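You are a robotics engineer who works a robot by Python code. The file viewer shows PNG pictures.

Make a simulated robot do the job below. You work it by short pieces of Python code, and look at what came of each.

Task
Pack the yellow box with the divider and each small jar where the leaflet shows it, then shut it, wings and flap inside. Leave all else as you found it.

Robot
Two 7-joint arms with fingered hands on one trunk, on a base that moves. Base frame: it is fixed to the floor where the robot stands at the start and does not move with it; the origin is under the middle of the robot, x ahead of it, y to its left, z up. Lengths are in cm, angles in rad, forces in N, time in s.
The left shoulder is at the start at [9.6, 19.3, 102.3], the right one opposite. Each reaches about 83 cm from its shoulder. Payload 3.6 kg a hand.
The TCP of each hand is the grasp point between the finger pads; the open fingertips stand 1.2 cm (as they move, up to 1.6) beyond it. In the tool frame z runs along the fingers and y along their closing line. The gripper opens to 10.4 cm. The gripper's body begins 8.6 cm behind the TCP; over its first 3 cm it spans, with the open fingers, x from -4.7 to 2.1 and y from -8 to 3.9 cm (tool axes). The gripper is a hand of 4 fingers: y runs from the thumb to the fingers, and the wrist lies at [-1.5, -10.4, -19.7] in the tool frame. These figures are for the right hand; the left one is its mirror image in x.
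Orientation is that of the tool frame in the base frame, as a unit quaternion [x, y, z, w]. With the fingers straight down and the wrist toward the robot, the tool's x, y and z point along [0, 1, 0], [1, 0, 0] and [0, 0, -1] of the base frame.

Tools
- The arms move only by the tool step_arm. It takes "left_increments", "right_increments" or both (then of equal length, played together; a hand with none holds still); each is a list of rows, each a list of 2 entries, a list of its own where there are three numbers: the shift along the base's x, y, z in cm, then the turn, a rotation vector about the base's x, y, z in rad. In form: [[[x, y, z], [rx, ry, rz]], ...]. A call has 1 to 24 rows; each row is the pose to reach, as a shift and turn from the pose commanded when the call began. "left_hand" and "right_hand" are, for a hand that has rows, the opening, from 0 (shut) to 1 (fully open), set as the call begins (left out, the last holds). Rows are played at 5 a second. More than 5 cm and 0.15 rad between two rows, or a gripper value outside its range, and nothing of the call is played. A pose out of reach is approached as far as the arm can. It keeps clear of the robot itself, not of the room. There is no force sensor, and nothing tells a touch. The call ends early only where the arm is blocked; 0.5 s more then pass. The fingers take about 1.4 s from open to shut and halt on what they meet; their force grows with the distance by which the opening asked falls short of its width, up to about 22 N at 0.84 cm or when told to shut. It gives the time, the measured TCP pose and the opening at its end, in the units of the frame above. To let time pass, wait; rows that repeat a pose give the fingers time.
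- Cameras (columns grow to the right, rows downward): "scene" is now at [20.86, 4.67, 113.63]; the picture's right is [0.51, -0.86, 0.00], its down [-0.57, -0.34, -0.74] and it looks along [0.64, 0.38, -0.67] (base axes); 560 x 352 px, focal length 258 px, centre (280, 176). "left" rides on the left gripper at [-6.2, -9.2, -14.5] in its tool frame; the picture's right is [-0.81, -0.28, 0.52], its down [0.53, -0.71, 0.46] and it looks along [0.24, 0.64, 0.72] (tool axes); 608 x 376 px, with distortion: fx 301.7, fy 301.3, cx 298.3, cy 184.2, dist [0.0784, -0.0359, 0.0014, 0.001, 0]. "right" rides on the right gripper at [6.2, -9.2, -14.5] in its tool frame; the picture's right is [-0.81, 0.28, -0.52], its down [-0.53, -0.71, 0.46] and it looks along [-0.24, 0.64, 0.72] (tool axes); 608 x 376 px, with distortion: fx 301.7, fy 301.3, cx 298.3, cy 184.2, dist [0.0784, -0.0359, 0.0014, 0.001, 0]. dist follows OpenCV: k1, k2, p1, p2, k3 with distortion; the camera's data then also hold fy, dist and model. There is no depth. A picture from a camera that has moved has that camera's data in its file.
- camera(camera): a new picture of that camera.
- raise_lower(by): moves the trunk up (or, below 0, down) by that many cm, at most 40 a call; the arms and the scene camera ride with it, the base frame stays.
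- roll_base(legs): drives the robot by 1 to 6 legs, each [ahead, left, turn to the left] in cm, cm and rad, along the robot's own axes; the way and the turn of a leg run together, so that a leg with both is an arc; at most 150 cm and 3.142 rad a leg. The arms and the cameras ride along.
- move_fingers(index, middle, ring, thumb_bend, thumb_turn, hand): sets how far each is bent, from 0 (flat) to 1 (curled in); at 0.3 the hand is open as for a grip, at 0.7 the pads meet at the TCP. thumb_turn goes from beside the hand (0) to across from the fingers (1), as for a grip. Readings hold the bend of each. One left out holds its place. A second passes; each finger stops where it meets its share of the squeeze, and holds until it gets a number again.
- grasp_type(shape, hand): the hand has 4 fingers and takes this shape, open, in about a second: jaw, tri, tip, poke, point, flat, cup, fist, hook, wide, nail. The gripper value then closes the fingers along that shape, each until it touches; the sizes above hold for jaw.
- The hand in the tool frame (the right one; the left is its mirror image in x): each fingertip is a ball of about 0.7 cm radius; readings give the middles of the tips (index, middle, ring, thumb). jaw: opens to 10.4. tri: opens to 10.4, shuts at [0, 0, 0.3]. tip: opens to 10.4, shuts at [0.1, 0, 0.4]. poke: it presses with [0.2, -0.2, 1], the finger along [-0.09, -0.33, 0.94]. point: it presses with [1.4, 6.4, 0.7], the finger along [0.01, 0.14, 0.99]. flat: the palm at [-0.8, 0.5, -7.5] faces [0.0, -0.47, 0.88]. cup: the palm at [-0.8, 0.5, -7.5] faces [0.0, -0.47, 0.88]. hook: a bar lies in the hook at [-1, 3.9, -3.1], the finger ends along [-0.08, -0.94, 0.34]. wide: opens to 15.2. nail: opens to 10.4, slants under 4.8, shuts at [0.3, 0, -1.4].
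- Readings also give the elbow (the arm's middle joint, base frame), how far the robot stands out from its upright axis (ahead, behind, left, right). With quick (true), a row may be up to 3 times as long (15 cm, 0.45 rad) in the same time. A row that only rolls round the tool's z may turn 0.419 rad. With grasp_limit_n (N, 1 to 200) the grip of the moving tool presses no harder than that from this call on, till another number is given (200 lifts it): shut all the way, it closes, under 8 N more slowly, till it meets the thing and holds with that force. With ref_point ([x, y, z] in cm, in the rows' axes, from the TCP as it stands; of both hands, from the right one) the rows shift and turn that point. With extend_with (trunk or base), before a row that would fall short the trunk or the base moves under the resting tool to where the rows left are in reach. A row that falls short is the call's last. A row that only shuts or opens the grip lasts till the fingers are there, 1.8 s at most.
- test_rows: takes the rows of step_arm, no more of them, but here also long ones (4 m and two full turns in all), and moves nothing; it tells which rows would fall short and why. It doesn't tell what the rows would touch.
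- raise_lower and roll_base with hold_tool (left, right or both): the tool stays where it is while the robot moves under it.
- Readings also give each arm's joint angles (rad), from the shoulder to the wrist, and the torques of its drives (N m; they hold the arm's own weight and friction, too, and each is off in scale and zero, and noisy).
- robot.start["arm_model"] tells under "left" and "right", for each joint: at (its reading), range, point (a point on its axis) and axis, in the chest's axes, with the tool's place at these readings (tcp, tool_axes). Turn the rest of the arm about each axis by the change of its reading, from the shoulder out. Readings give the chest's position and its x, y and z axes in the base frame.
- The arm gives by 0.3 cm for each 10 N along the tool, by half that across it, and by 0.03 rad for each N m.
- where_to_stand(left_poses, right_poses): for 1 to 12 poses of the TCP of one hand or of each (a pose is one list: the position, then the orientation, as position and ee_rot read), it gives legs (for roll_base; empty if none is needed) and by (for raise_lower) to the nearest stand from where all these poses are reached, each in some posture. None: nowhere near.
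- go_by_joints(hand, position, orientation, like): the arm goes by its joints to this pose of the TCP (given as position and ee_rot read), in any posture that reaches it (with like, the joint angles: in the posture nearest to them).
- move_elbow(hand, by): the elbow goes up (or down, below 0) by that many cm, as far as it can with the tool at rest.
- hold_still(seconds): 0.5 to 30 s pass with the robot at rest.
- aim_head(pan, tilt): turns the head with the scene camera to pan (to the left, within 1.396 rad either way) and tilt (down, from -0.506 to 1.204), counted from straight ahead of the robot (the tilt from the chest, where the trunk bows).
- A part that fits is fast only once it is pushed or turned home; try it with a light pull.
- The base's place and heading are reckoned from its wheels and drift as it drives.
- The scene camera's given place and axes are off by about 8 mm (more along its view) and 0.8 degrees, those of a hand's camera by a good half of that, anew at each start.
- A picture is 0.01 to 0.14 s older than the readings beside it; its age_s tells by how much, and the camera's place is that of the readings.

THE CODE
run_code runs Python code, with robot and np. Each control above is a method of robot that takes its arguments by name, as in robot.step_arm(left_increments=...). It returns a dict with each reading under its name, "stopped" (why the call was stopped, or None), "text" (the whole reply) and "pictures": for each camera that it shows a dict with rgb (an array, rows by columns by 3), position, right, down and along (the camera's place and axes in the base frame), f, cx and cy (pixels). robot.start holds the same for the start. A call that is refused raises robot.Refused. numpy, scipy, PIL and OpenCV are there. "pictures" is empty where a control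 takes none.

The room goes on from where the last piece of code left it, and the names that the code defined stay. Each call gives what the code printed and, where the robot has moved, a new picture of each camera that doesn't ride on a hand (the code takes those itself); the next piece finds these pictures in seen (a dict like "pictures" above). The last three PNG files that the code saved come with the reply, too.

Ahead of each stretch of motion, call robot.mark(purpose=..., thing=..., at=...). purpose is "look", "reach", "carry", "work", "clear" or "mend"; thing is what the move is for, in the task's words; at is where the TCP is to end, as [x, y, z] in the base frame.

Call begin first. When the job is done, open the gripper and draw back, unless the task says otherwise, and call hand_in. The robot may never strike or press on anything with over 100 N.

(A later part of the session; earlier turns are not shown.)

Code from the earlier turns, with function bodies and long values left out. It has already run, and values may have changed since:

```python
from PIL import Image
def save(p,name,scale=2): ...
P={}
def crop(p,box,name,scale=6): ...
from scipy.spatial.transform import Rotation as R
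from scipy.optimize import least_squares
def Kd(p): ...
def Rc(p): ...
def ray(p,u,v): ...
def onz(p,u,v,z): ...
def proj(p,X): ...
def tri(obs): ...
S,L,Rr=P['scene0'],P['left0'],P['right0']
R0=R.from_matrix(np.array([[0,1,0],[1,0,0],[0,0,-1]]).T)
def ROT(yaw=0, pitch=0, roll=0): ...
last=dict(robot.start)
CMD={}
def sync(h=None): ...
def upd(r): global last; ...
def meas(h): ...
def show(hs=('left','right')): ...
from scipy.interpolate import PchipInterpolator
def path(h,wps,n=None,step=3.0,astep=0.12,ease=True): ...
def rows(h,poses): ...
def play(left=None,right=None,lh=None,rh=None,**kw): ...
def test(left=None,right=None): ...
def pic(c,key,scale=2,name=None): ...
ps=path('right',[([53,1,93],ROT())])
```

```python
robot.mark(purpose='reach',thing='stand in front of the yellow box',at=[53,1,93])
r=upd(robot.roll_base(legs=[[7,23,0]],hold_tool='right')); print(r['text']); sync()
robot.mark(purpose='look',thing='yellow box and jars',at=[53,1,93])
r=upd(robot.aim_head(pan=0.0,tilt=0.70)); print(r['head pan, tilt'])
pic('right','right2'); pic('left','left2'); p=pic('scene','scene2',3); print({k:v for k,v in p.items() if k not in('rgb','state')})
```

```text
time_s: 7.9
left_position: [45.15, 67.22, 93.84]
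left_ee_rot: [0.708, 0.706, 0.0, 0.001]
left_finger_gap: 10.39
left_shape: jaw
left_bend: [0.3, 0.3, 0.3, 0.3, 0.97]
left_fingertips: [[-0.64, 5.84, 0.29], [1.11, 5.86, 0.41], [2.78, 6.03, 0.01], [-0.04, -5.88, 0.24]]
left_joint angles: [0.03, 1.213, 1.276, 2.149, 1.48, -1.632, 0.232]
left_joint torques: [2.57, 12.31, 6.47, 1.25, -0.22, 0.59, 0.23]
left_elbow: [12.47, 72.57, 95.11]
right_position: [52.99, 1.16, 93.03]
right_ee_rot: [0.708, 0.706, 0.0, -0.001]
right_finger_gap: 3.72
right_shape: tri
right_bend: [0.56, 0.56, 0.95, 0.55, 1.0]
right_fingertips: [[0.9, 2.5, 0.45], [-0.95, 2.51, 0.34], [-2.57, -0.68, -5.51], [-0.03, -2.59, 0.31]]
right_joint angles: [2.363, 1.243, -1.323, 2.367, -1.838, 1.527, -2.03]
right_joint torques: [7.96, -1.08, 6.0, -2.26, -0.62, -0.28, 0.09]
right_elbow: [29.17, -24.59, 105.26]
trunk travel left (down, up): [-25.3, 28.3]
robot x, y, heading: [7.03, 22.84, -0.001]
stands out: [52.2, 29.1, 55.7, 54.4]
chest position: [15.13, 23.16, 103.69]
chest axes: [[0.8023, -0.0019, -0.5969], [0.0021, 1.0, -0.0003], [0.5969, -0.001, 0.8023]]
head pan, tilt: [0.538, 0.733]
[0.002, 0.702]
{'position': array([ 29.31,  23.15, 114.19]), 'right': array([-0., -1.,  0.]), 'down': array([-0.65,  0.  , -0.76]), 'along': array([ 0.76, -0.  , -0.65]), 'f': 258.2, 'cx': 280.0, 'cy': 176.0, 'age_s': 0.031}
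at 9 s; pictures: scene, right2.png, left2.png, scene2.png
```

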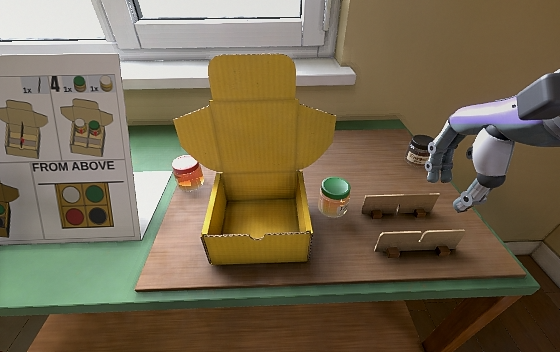

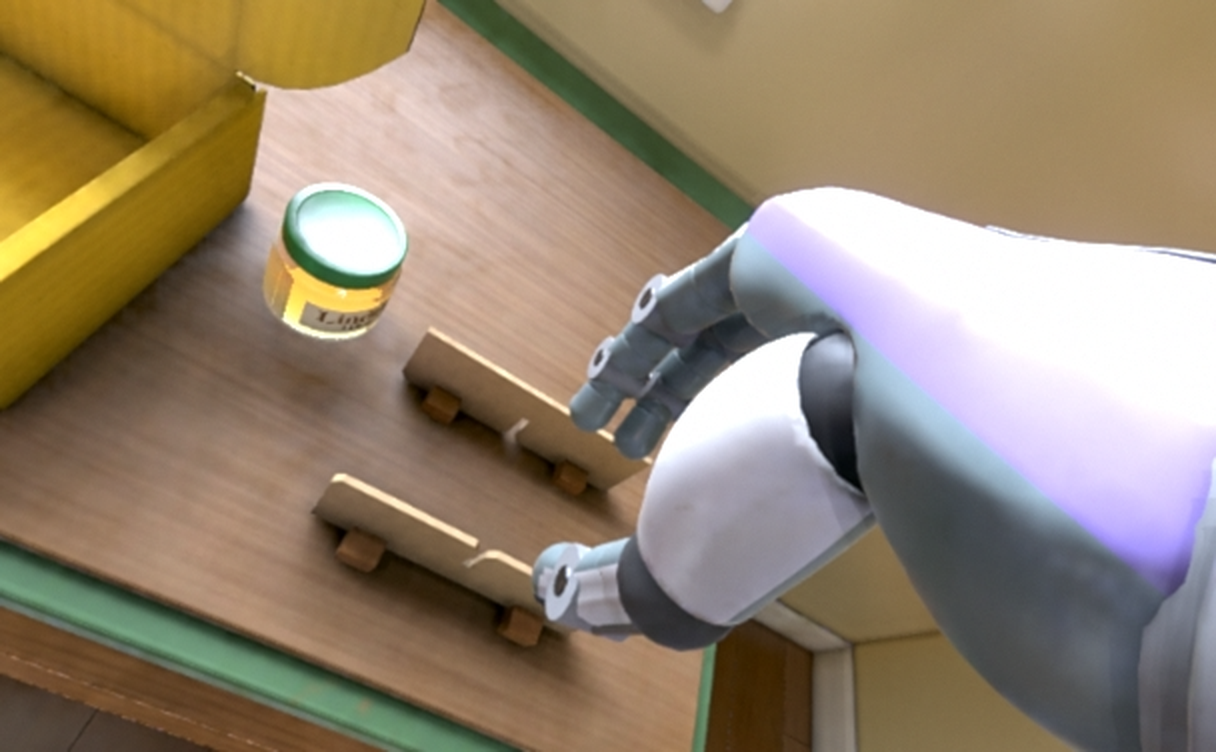

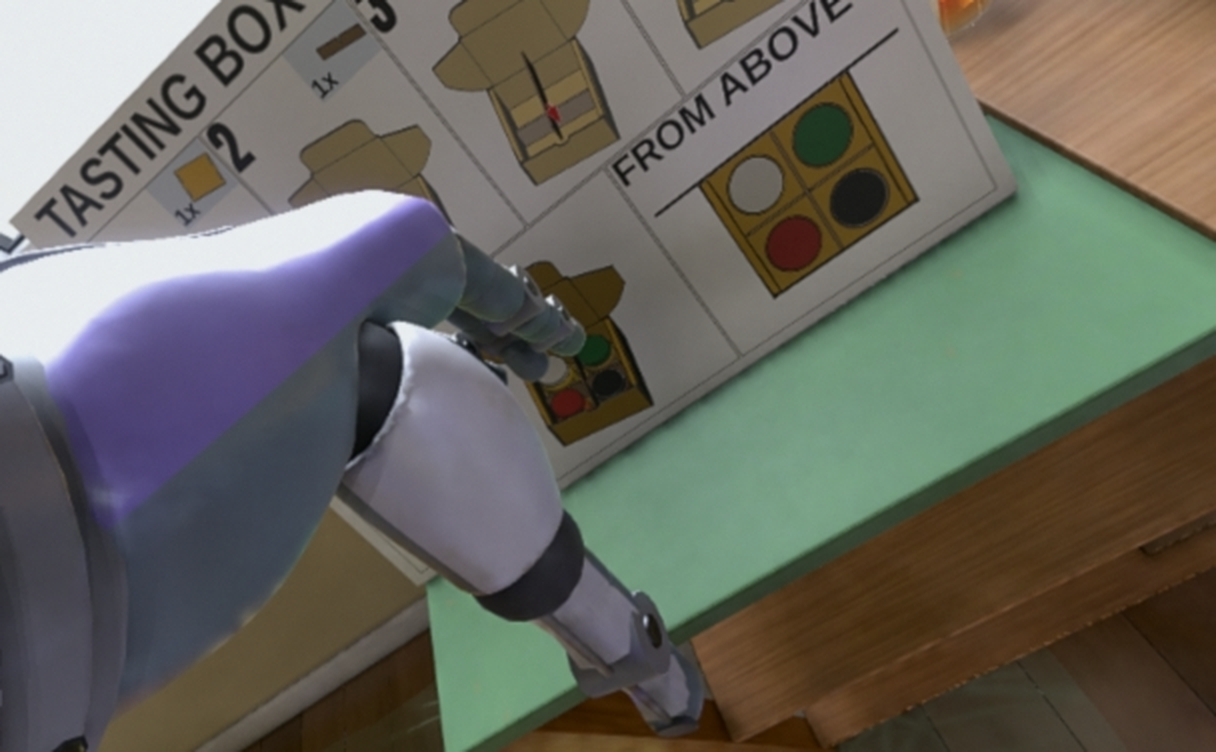

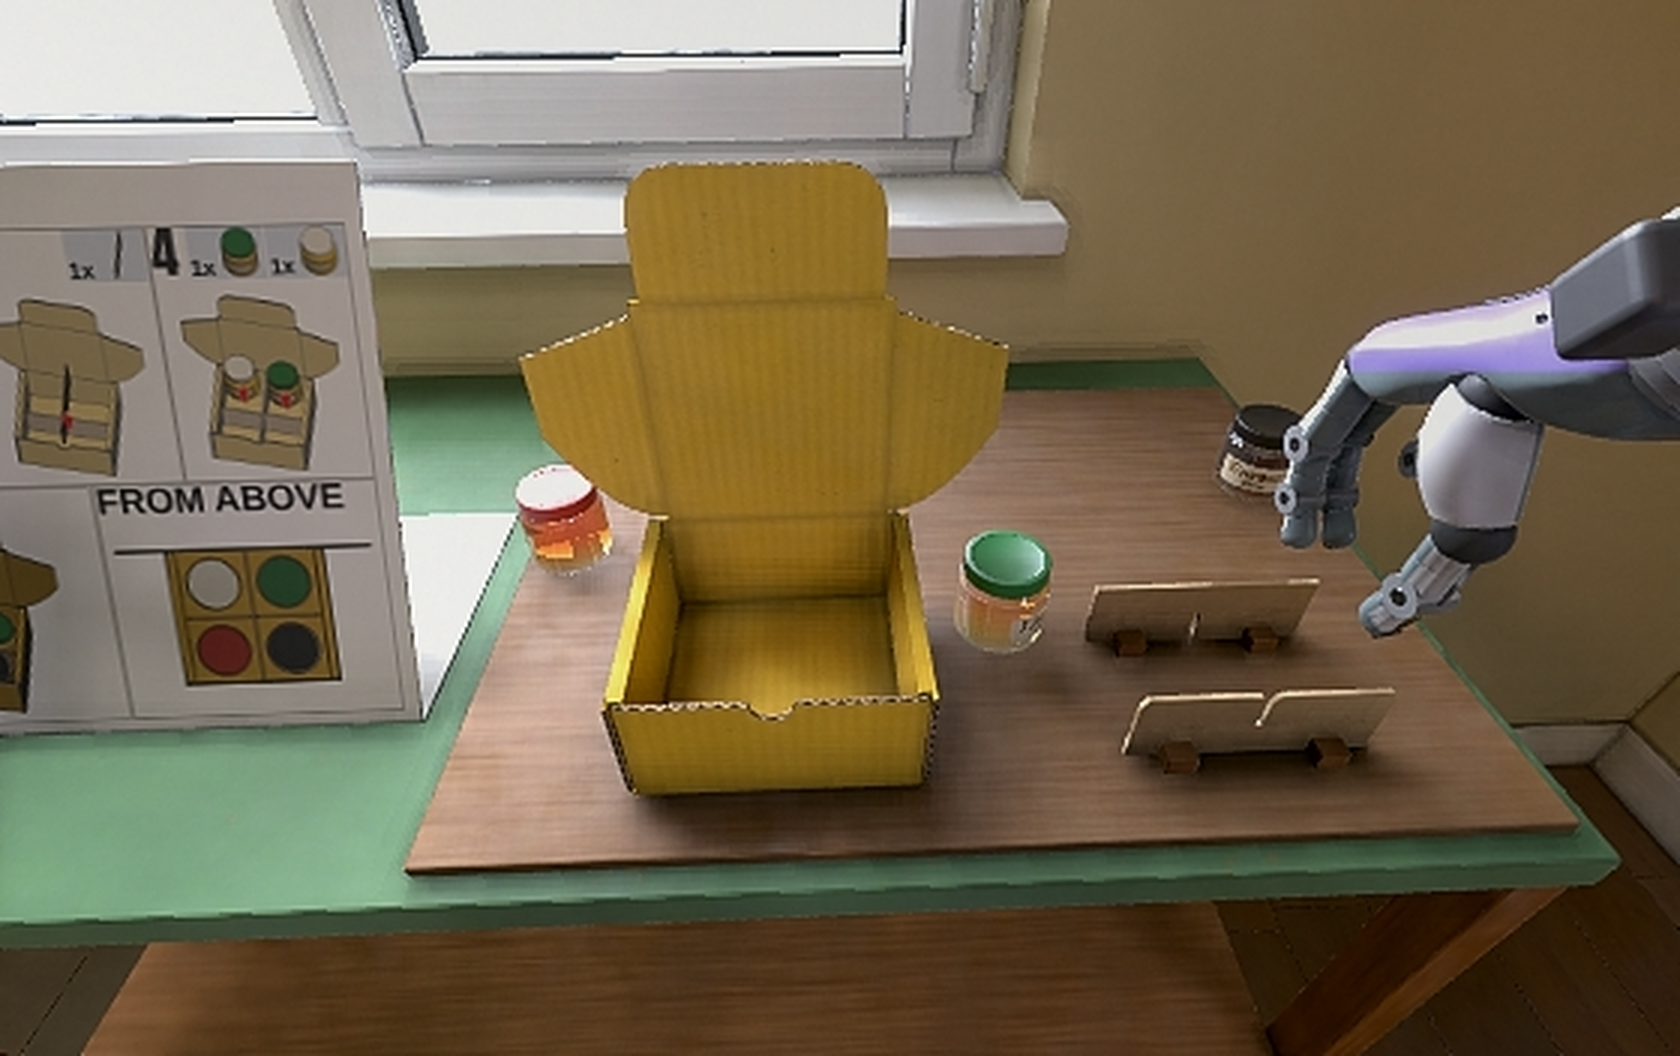

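```python
from PIL import ImageDraw
def zoom(p,box,name,scale=8,pts=None,lines=None,grid=10,gamma=1.0):
    a=p['rgb']
    if gamma!=1: a=(255*(a/255.)**gamma).astype(np.uint8)
    im=Image.fromarray(a).crop(box); im=im.resize((im.width*scale,im.height*scale),Image.BICUBIC); d=ImageDraw.Draw(im)
    T=lambda q:((q[0]-box[0])*scale,(q[1]-box[1])*scale)
    if grid:
        for u in range(-(-box[0]//grid)*grid,box[2],grid):
            d.text((T((u,0))[0]+2,0),str(u),fill=(0,255,255))
            for v in range(-(-box[1]//grid)*grid,box[3],grid):
                x,y=T((u,v)); d.line([x-2,y,x+2,y],fill=(0,255,255)); d.line([x,y-2,x,y+2],fill=(0,255,255))
        for v in range(-(-box[1]//grid)*grid,box[3],grid): d.text((0,T((0,v))[1]+2),str(v),fill=(0,255,255))
    for q in (pts if pts is not None else []):
        x,y=T(q); d.ellipse([x-3,y-3,x+3,y+3],outline=(255,0,255))
    for l in (lines or []): d.line([T(q) for q in l],fill=(255,0,255),width=1)
    im.save(name); return im
zoom(P['scene2'],(165,45,355,275),'a.png',6)
zoom(P['scene2'],(350,120,500,270),'b.png',8)
zoom(P['right2'],(120,80,340,330),'c.png',5)
```

```text
at 9 s; pictures: a.png, b.png, c.png
```

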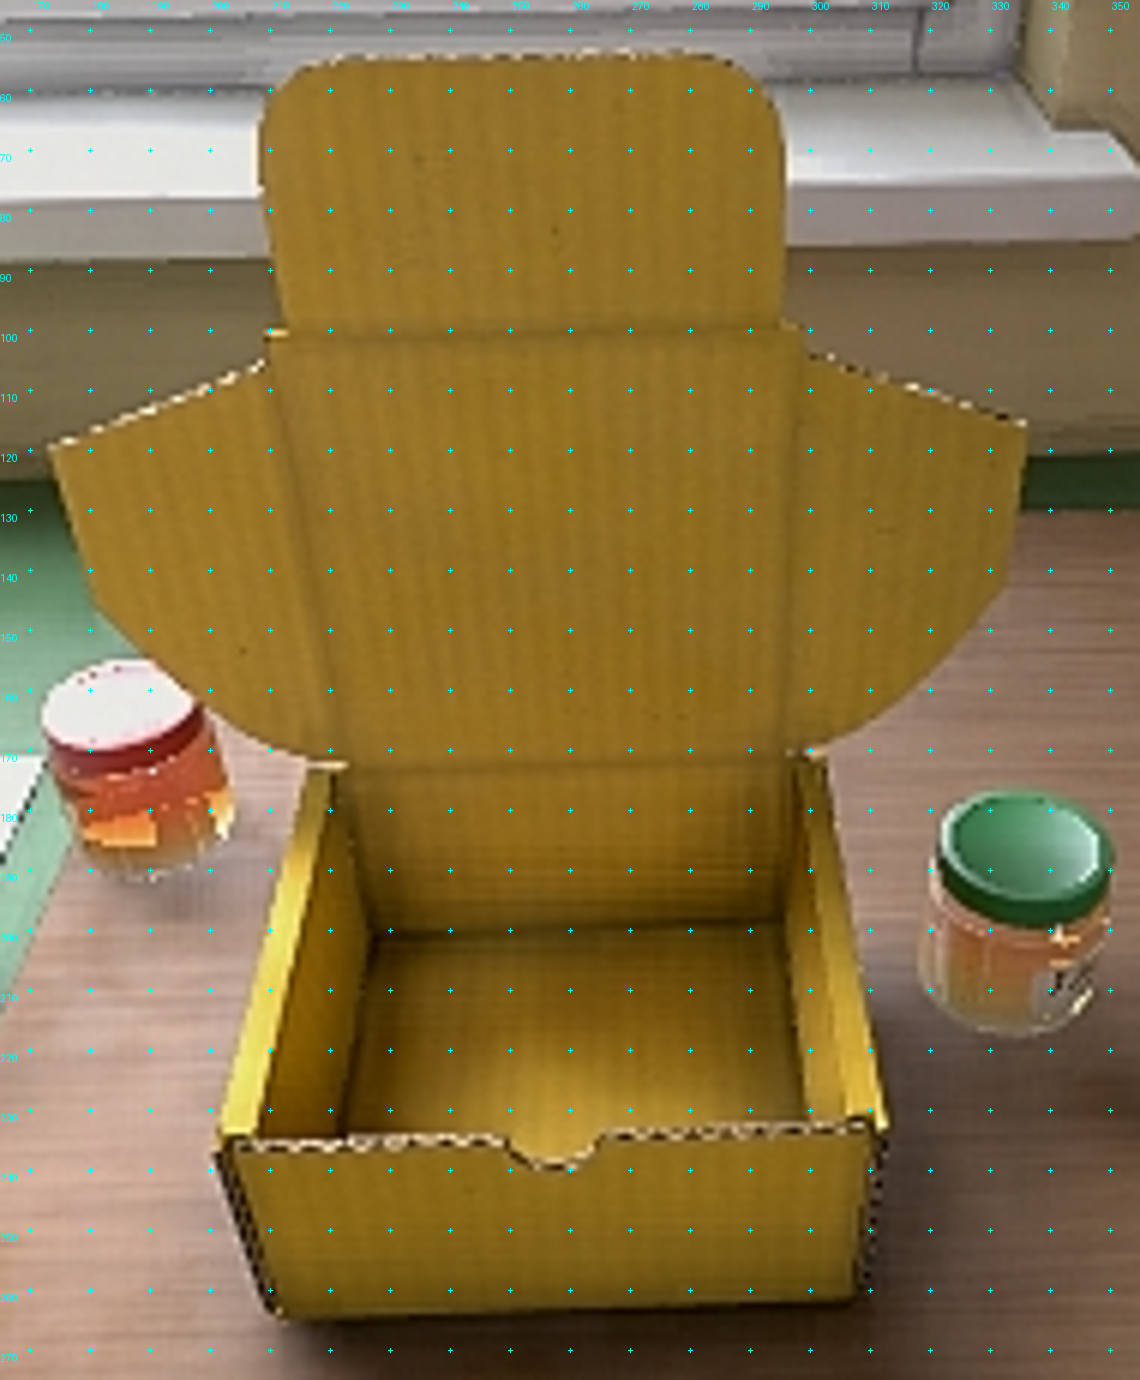

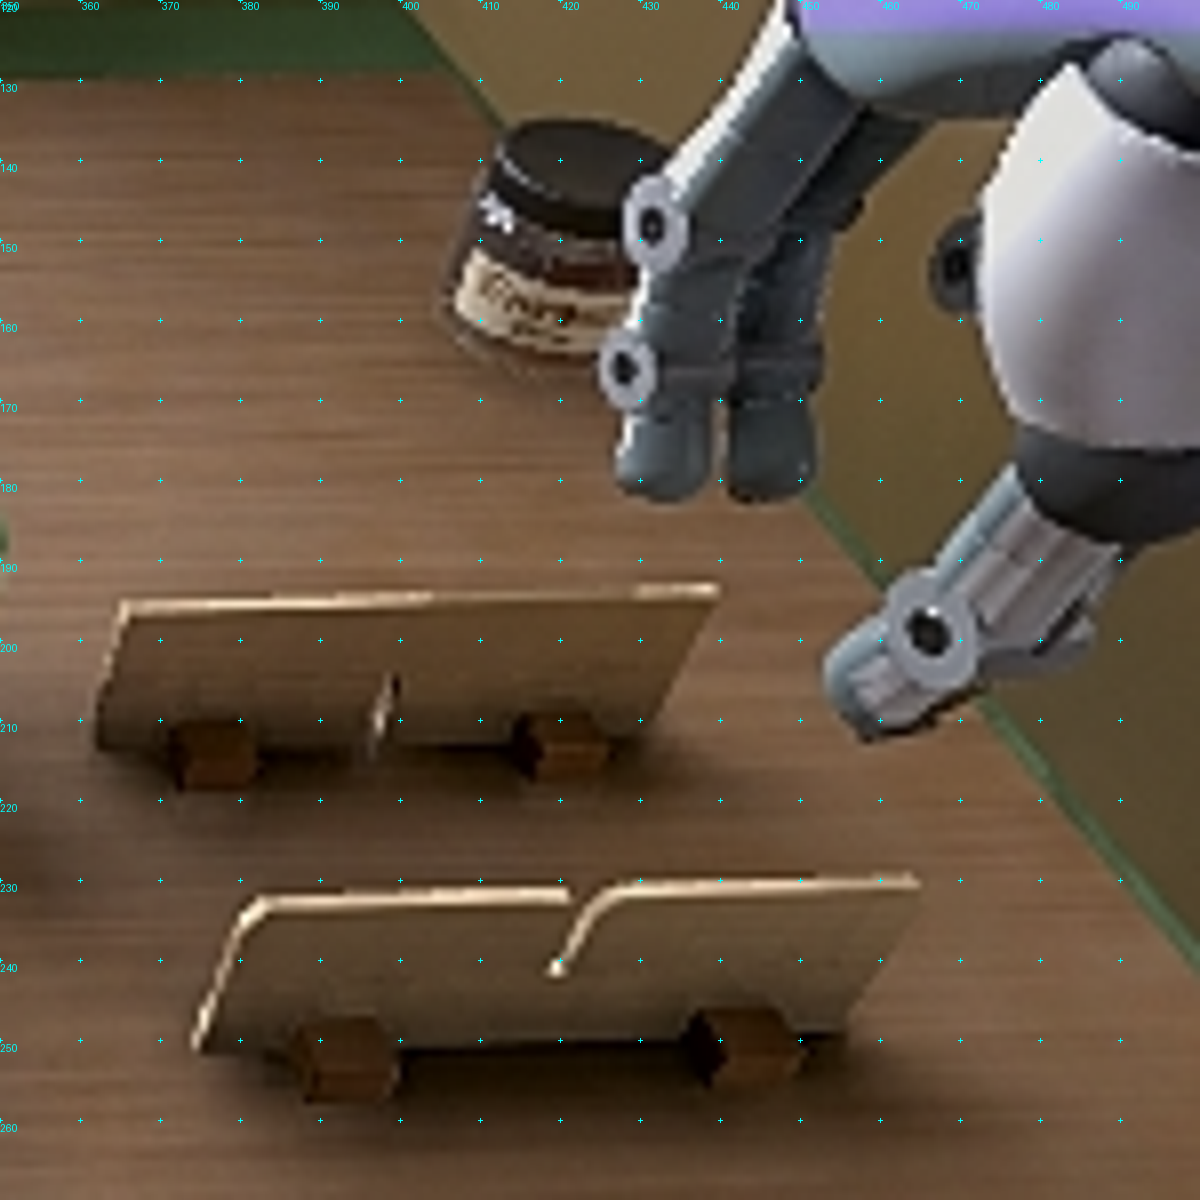

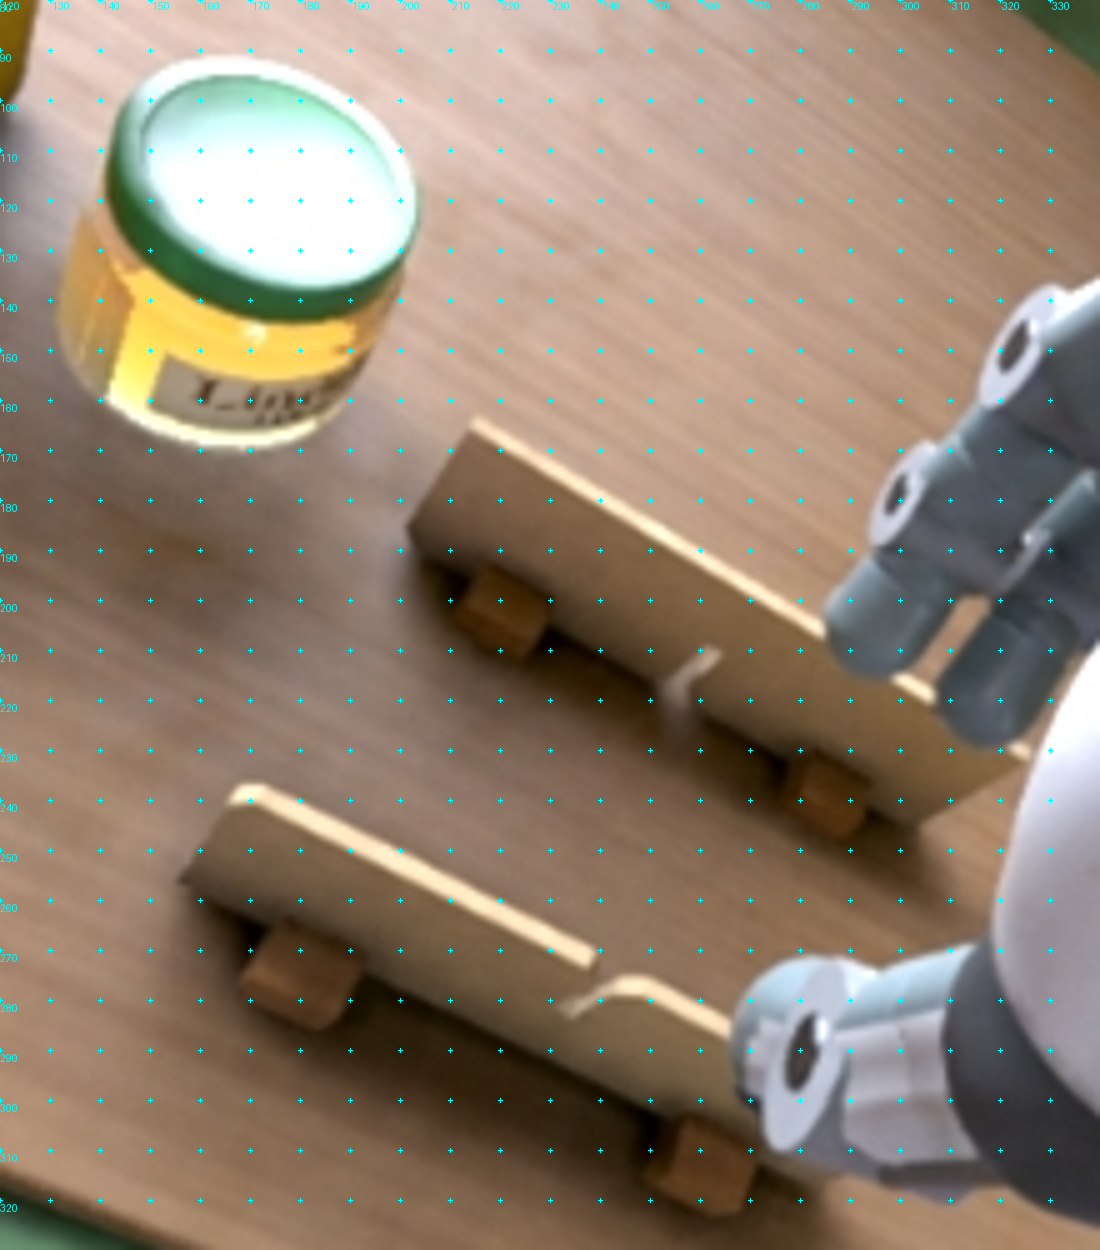

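```python
zoom(P['scene1'],(180,10,380,210),'a.png',6)
zoom(P['scene1'],(345,130,520,310),'b.png',7)
zoom(P['left0'],(255,0,565,220),'c.png',4)
```

```text
at 9 s; pictures: a.png, b.png, c.png
```

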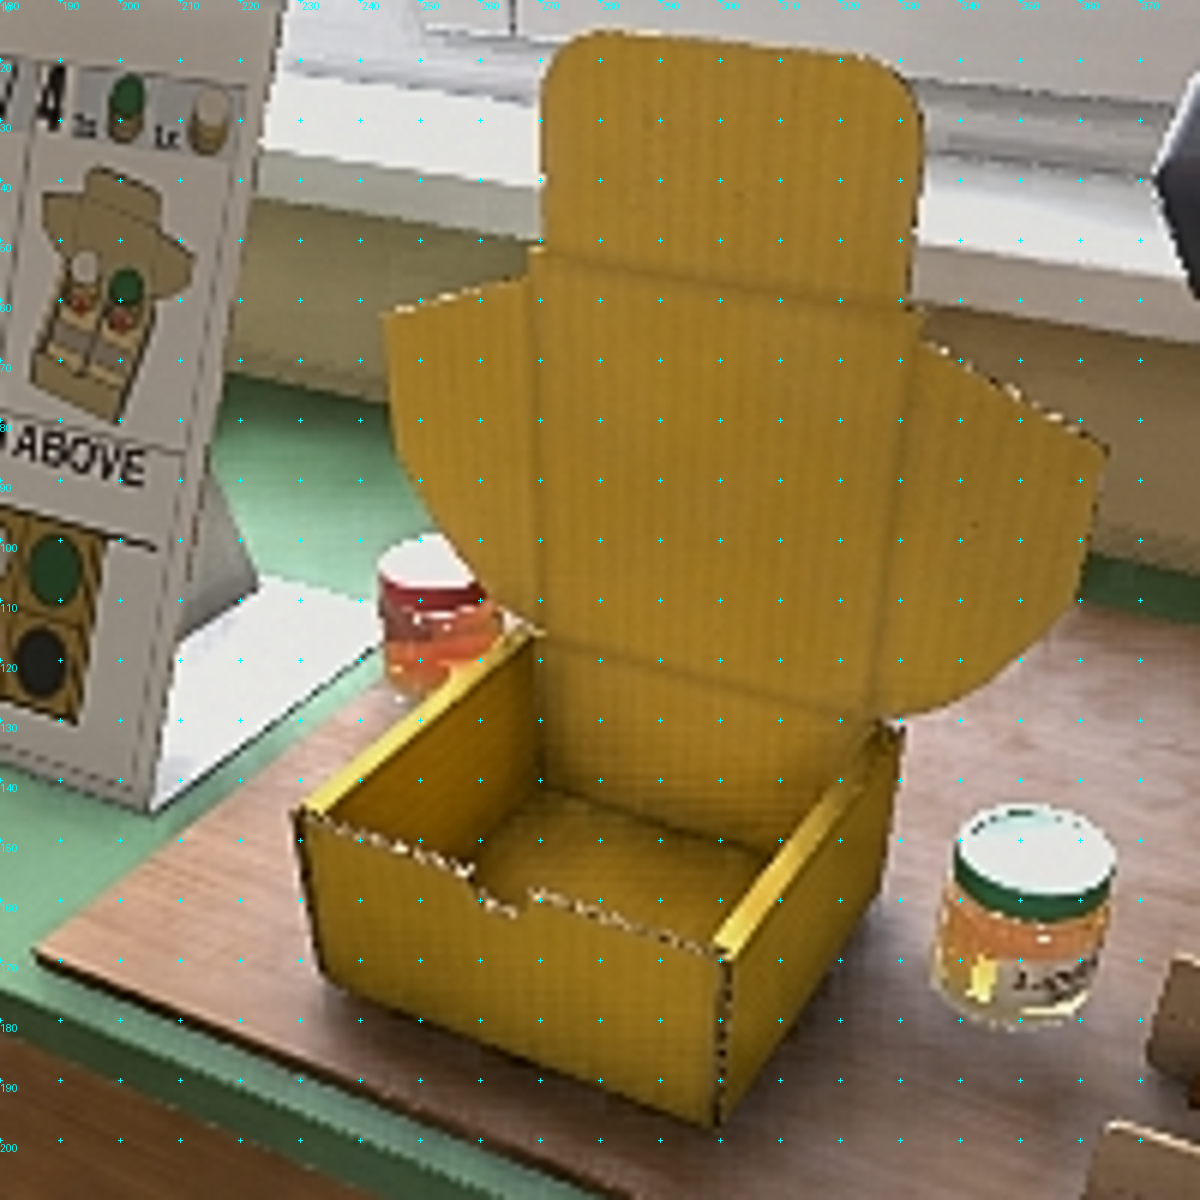

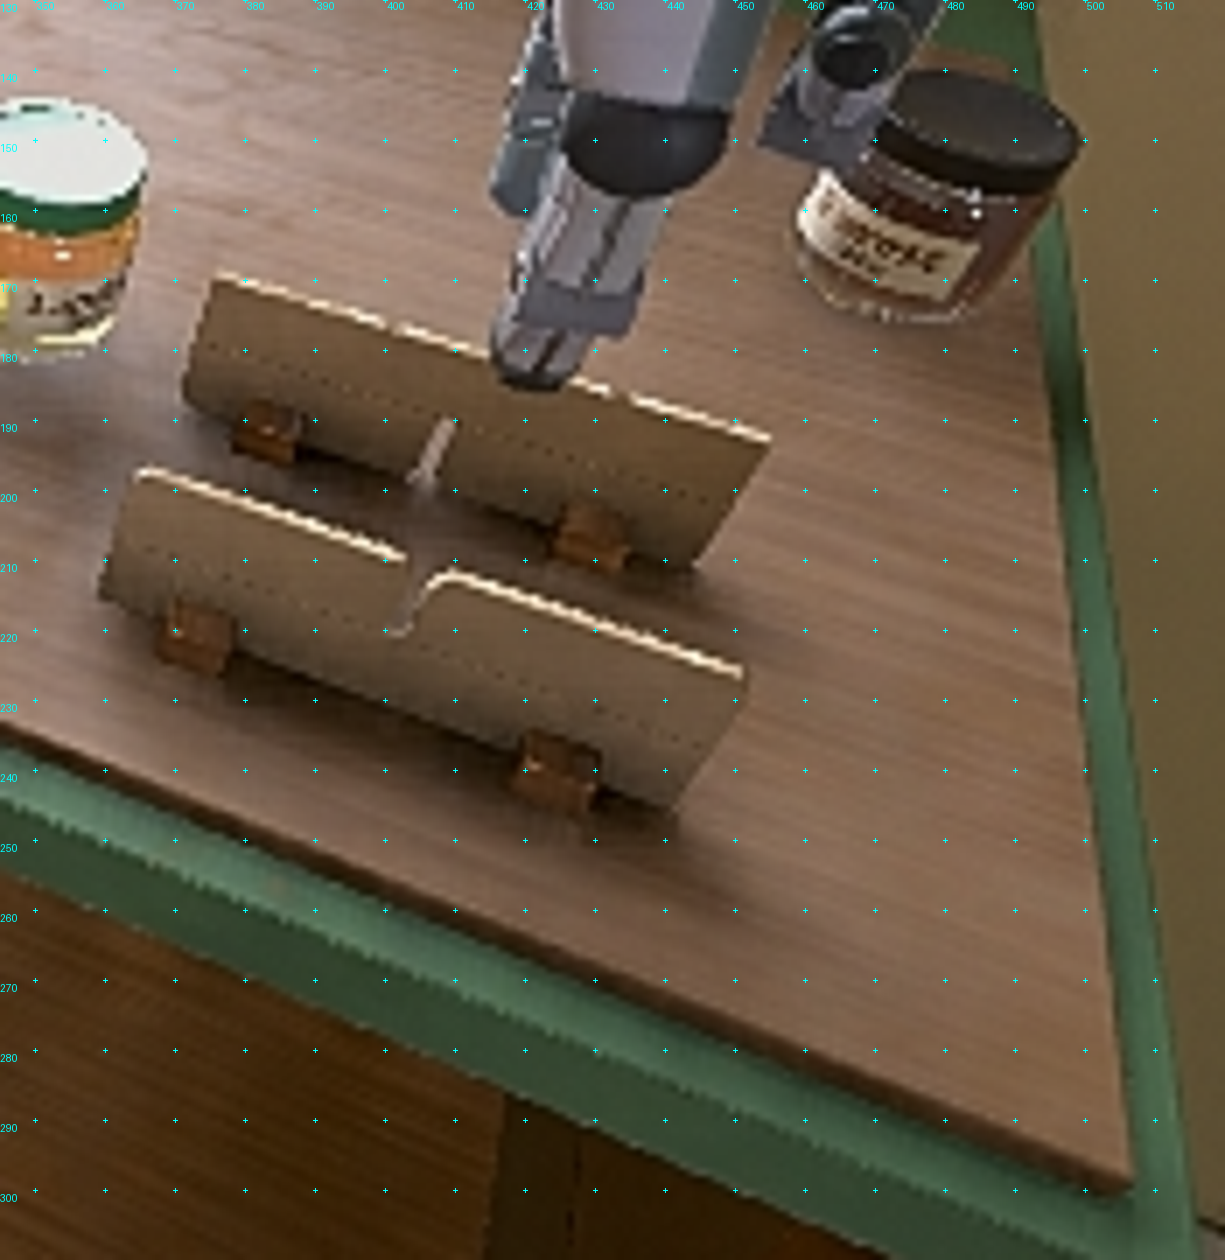

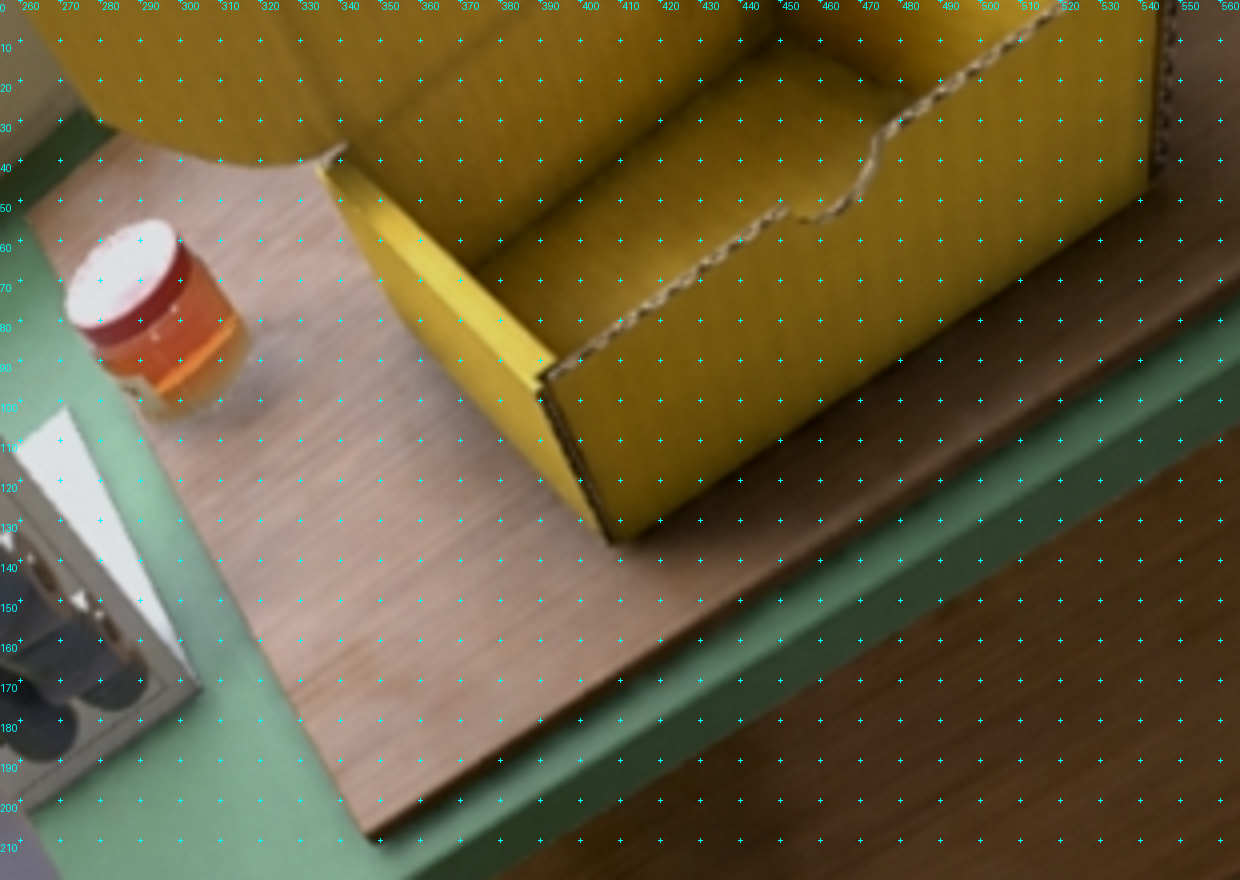

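```python
zoom(P['right0'],(0,0,350,240),'a.png',4)
zoom(P['right2'],(0,0,230,220),'b.png',5)
zoom(P['scene0'],(260,280,350,345),'c.png',10,gamma=0.6)
```

```text
at 9 s; pictures: a.png, b.png, c.png
```

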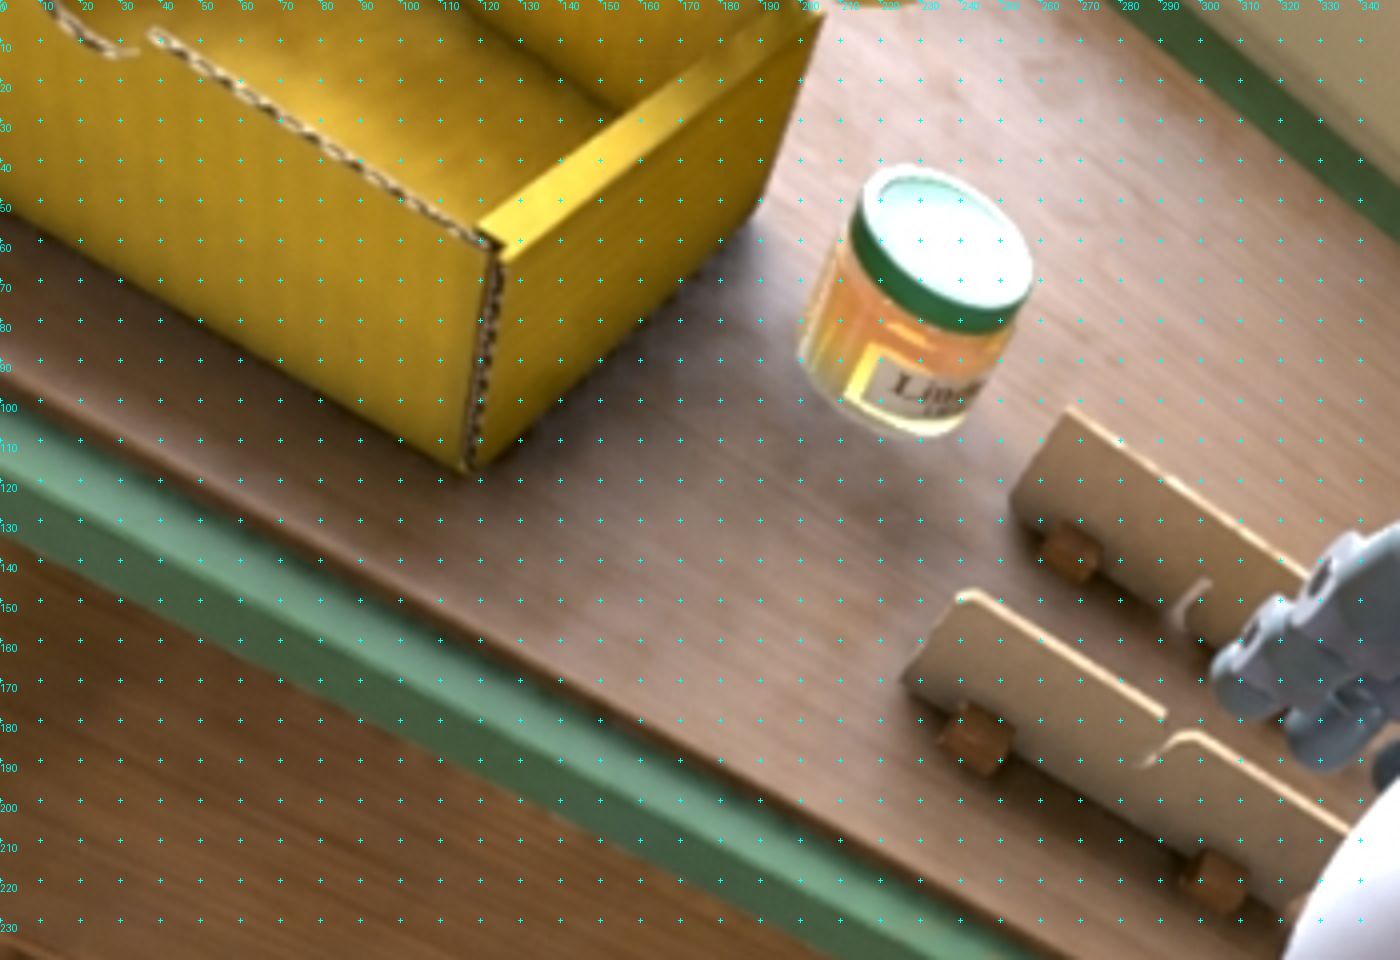

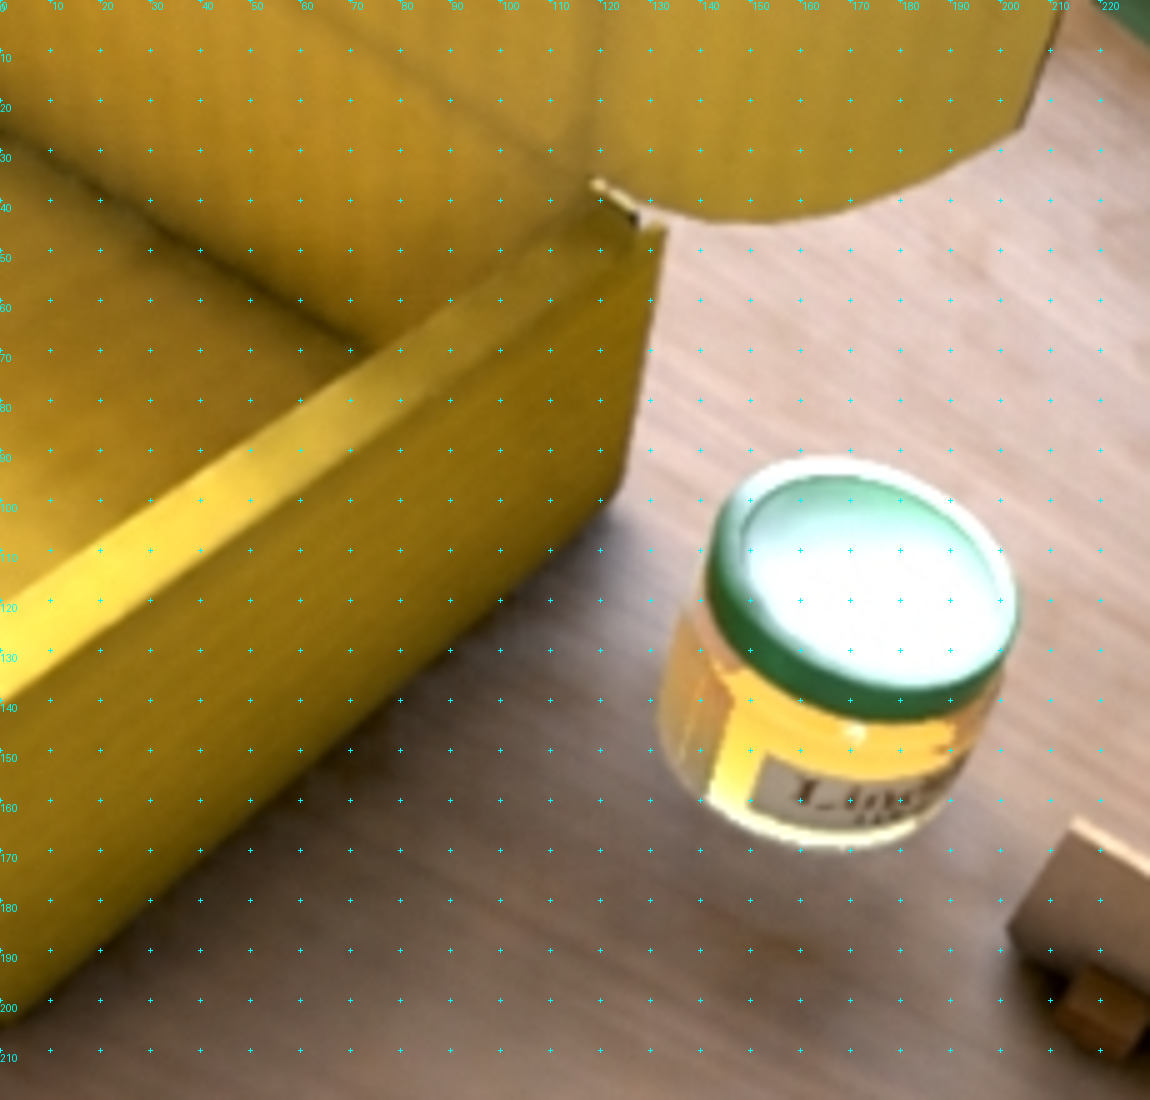

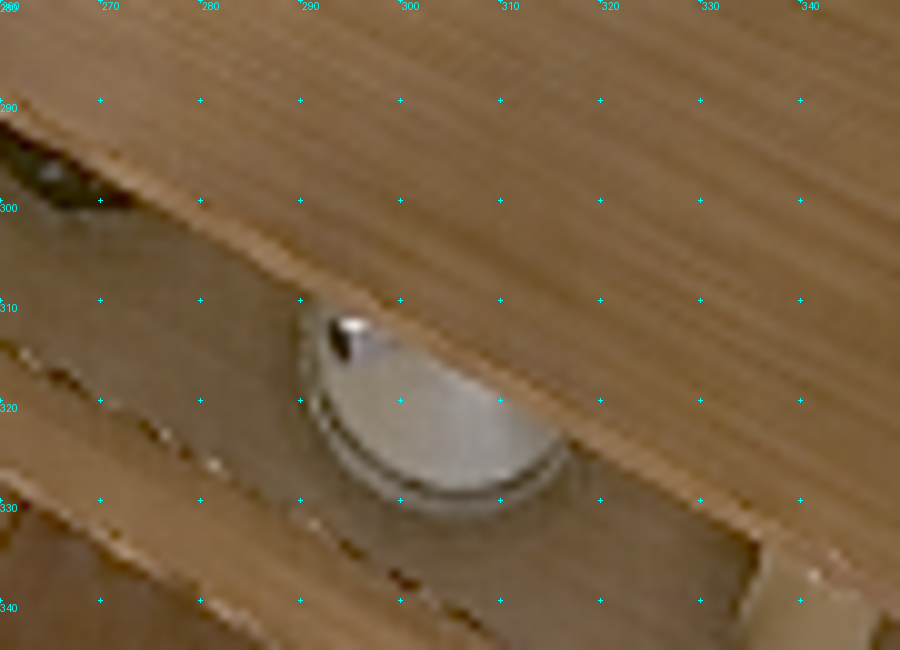

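```python
OBS={}
def add(key,box0,scale,**pts):
    for n,(X,Y) in pts.items(): OBS[(key,n)]=(box0[0]+X/scale,box0[1]+Y/scale)
add('scene2',(165,45),6,wingL=(51,447),wingR=(1026,424),lidTL=(265,332),lidTR=(802,326),floorBL=(375,937),floorBR=(784,918),wRbo=(826,752),wLbo=(308,764),fbl=(277,1317),fbr=(856,1303),green=(1020,845),red=(120,706),notchL=(508,1141),notchR=(600,1137),wRfo=(887,1127),wLfo=(217,1137),wRfi=(855,1116),wLfi=(253,1133),hingeL=(345,765),hingeR=(790,753),wingRk=(1010,585),wingLk=(93,604))
add('scene2',(350,120),8,s2TL=(123,608),s2TR=(718,590),s2BL=(95,745),s1slot=(557,968),s1sl=(570,895),s1TR=(918,881),s1TL=(265,905),s1BL=(197,1050),s1BR=(843,1033),Rtip0=(660,462),Rtip1=(772,462),black=(592,163))
add('scene2',(0,0),3,boardFL=(405,870),boardFR=(1578,825),leafBR=(424,719),leafFoot=(515,513),tabBR=(1198,358))
add('right2',(120,80),5,s2TL=(475,424),s2TR=(1030,753),s2BL=(407,525),s1slot=(570,1008),s1sl=(594,959),s1TL=(252,793),s1BL=(180,880),green=(268,175),Rtip0=(878,627),Rtip1=(988,693),s2BR=(922,825))
add('right2',(0,0),5,hingeR=(594,182),wRbo=(667,228),wingRk=(1024,125))
add('scene1',(180,10),6,wingL=(383,316),wingR=(1109,449),lidTL=(528,249),lidTR=(922,311),floorBL=(545,785),wRbo=(906,730),fbr=(712,1128),fbl=(322,978),green=(1035,850),boardFL=(33,953),leafBR=(152,811),wRfo=(735,955),wRfi=(712,940),wLfi=(322,812),notchL=(470,873),notchR=(531,893),hingeL=(545,633),hingeR=(876,720),wingRk=(1077,600))
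add('scene1',(345,130),7,s2TL=(215,276),s2TR=(771,438),s2BL=(182,398),s2BR=(692,570),s1TL=(152,471),s1sl=(406,557),s1slot=(398,632),s1TR=(743,673),s1BL=(98,596),s1BR=(673,810),black=(982,122),boardFR=(1133,1180))
add('left0',(255,0),4,boardFL=(362,835),red=(122,273),wLbo=(317,171),hingeL=(346,147),wLfo=(535,388),wLfi=(557,360),fbl=(618,546),fbr=(1150,192),notchL=(787,210),notchR=(880,135),floorBR=(778,28),leafBR=(203,688),leafFoot=(68,406),wingLk=(96,126))
add('right0',(0,0),4,notchR=(150,33),wRfo=(508,261),wRfi=(476,222),fbr=(462,476),wRbo=(825,13),green=(946,237),s2TL=(1068,408),s2BL=(1009,497),s1TL=(972,594),s1sl=(1165,713),s1slot=(1149,763),s1BL=(901,678))
add('right0',(0,0),2,tabBR=(787,166))
add('left2',(0,0),2,leafBR=(1016,193))
PRE={'scene0','scene1','left0','right0','right1'}
def ctype(k): return 'scene' if k.startswith('scene') else 'left' if k.startswith('left') else 'right'
def tipw(st,h,i): return np.array(st[h+'_position'])+R.from_quat(st[h+'_ee_rot']).apply(st[h+'_fingertips'][i])
CAL={c:np.zeros(6) for c in ('scene','left','right')}; EP=np.zeros(3); DP={}
def corr(key,cal=None,ep=None,dp=None):
    p=P[key]; cal=CAL[ctype(key)] if cal is None else cal; ep=EP if ep is None else ep; dp=DP.get(key,np.zeros(6)) if dp is None else dp
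    M=R.from_matrix(Rc(p).T); c=cal+dp
    pos=np.array(p['position'])+M.apply(c[:3]); M=M*R.from_rotvec(np.radians(c[3:]))
    if key in PRE:
        Z=R.from_euler('z',ep[2],degrees=True); o=np.array([55,15,0]); pos=Z.apply(pos-o)+o+[ep[0],ep[1],0]; M=Z*M
    m=M.as_matrix().T; q=dict(p); q.update(position=pos,right=m[0],down=m[1],along=m[2]); return q
SAMEZ=[['s1TL','s1sl','s1TR','s2TL','s2TR'],['s1BL','s1BR','s2BL','s2BR'],['boardFL','boardFR'],['wRbo','wLbo','wRfo','wLfo','wRfi','wLfi'],['fbl','fbr'],['floorBL','floorBR'],['green','red','black'],['notchL','notchR'],['hingeL','hingeR']]
PT={}; EXTRA=[]
def BA(verbose=True):
    global EP
    keys=sorted({k for k,n in OBS}); names=sorted({n for k,n in OBS if 'tip' not in n and sum(1 for k2,n2 in OBS if n2==n)>1})
    x0=[CAL[c] for c in ('scene','left','right')]+[EP]+[DP.get(k,np.zeros(6)) for k in keys]
    for n in names: x0.append(PT[n] if n in PT else tri([(corr(k),*OBS[k,n2]) for k,n2 in OBS if n2==n])[0])
    x0=np.concatenate(x0); byk={k:[n for k2,n in OBS if k2==k and (n in names or 'tip' in n)] for k in keys}
    def un(x):
        cal=dict(zip(('scene','left','right'),x[:18].reshape(3,6))); ep=x[18:21]; dp=dict(zip(keys,x[21:21+6*len(keys)].reshape(-1,6))); pt=dict(zip(names,x[21+6*len(keys):].reshape(-1,3))); return cal,ep,dp,pt
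    def res(x,det=False):
        cal,ep,dp,pt=un(x); o=[];D={}
        for k in keys:
            q=corr(k,cal[ctype(k)],ep,dp[k])
            X=[tipw(P[k]['state'],'right' if n[0]=='R' else 'left',int(n[-1])) if 'tip' in n else pt[n] for n in byk[k]]
            e=proj(q,X)-np.array([OBS[k,n] for n in byk[k]]); w=np.array([1.6 if 'tip' in n else 0.6 for n in byk[k]])[:,None]
            o.append((e/w).ravel()); o.append(dp[k]/[.04,.04,.04,.08,.08,.08])
            for n,ee in zip(byk[k],e): D[k,n]=ee
        o+=[cal['scene']/[.5,.5,.9,.55,.55,.55],cal['left']/[.3,.3,.45,.33,.33,.33],cal['right']/[.3,.3,.45,.33,.33,.33],ep/[.4,.4,.3]]
        for g in SAMEZ:
            z=np.array([pt[n][2] for n in g if n in pt]); 
            if len(z): o.append((z-z.mean())/0.06)
        for f in EXTRA: o.append(np.atleast_1d(f(pt)))
        return D if det else np.concatenate(o)
    s=least_squares(res,x0,loss='soft_l1',f_scale=1.5,x_scale='jac'); cal,ep,dp,pt=un(s.x); CAL.update(cal); EP=ep; DP.update(dp); PT.update(pt)
    sd=np.sqrt(np.diag(np.linalg.inv(s.jac.T@s.jac))); c2,e2,d2,p2=un(sd); D=res(s.x,True)
    print('rms',np.sqrt(np.mean([e@e for e in D.values()])),'EP',EP)
    for c in CAL: print(c,CAL[c],'+-',c2[c])
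    print('big',{k:e.round(1).tolist() for k,e in D.items() if np.linalg.norm(e)>1.3})
    if verbose:
        for n in names: print(n,PT[n],p2[n])
BA()
```

```text
rms 0.4748512143538563 EP [-0.11  0.09 -0.18]
scene [ 0.3  -0.43 -0.65  0.61  0.26  0.35] +- [0.23 0.17 0.26 0.2  0.24 0.19]
left [ 0.11  0.21 -0.58  0.18 -0.06  0.43] +- [0.23 0.23 0.27 0.26 0.24 0.24]
right [ 0.02  0.1   0.56  0.02  0.19 -0.24] +- [0.11 0.11 0.26 0.23 0.23 0.23]
big {('right0', 's1slot'): [-1.5, -0.2], ('right2', 'Rtip1'): [1.3, 0.5]}
black [77.65 -9.36 84.64] [0.42 0.25 0.28]
boardFL [47.51 43.68 78.67] [0.24 0.27 0.31]
boardFR [ 49.24 -14.27  78.68] [0.22 0.25 0.31]
fbl [51.09 33.28 79.14] [0.22 0.2  0.3 ]
fbr [51.47 18.39 79.11] [0.19 0.14 0.29]
floorBL [64.47 32.67 79.58] [0.4  0.25 0.39]
floorBR [65.09 19.53 79.58] [0.38 0.18 0.38]
green [62.8  12.86 84.66] [0.24 0.13 0.27]
hingeL [65.1  32.84 86.07] [0.29 0.2  0.27]
hingeR [65.47 19.65 86.1 ] [0.26 0.16 0.27]
leafBR [56.42 46.41 78.38] [0.25 0.23 0.28]
leafFoot [74.69 46.82 78.82] [0.69 0.36 0.51]
lidTL [64.78 32.76 99.63] [0.48 0.26 0.27]
lidTR [65.28 19.81 99.56] [0.38 0.16 0.24]
notchL [51.31 26.92 86.05] [0.2  0.17 0.25]
notchR [51.4  24.68 86.1 ] [0.19 0.16 0.25]
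red [70.1  41.16 84.67] [0.38 0.26 0.28]
s1BL [53.22  7.43 79.12] [0.18 0.12 0.29]
s1BR [53.5  -5.68 79.13] [0.21 0.19 0.29]
s1TL [53.32  7.23 83.56] [0.18 0.12 0.26]
s1TR [53.79 -5.34 83.57] [0.2  0.18 0.26]
s1sl [53.53  1.41 83.57] [0.18 0.13 0.26]
s1slot [53.48  0.85 81.41] [0.19 0.14 0.3 ]
s2BL [61.45  7.6  79.14] [0.23 0.13 0.29]
s2BR [61.64 -5.48 79.13] [0.24 0.19 0.29]
s2TL [61.34  7.65 83.55] [0.22 0.12 0.26]
s2TR [61.75 -5.38 83.58] [0.23 0.18 0.26]
tabBR [100.62 -14.17  77.8 ] [1.67 0.74 0.8 ]
wLbo [65.   33.96 86.14] [0.29 0.21 0.25]
wLfi [51.51 32.69 86.15] [0.21 0.19 0.25]
wLfo [51.24 33.47 86.14] [0.22 0.2  0.25]
wRbo [65.51 18.47 86.13] [0.24 0.14 0.25]
wRfi [51.88 18.98 86.18] [0.2  0.14 0.25]
wRfo [51.56 18.14 86.15] [0.19 0.14 0.25]
wingL [64.6  38.6  96.72] [0.54 0.34 0.33]
wingLk [64.92 38.82 91.85] [0.4  0.23 0.28]
wingR [65.78 13.88 96.63] [0.36 0.14 0.25]
wingRk [65.62 13.74 92.03] [0.29 0.13 0.25]
at 9 s; pictures: none, as the robot has not moved
```

```python
from matplotlib.path import Path as MP
```

```text
Traceback (most recent call last):
  File "code12", line 2, in <module>
    from matplotlib.path import Path as MP
ModuleNotFoundError: No module named 'matplotlib'
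at 9 s; pictures: none, as the robot has not moved
```

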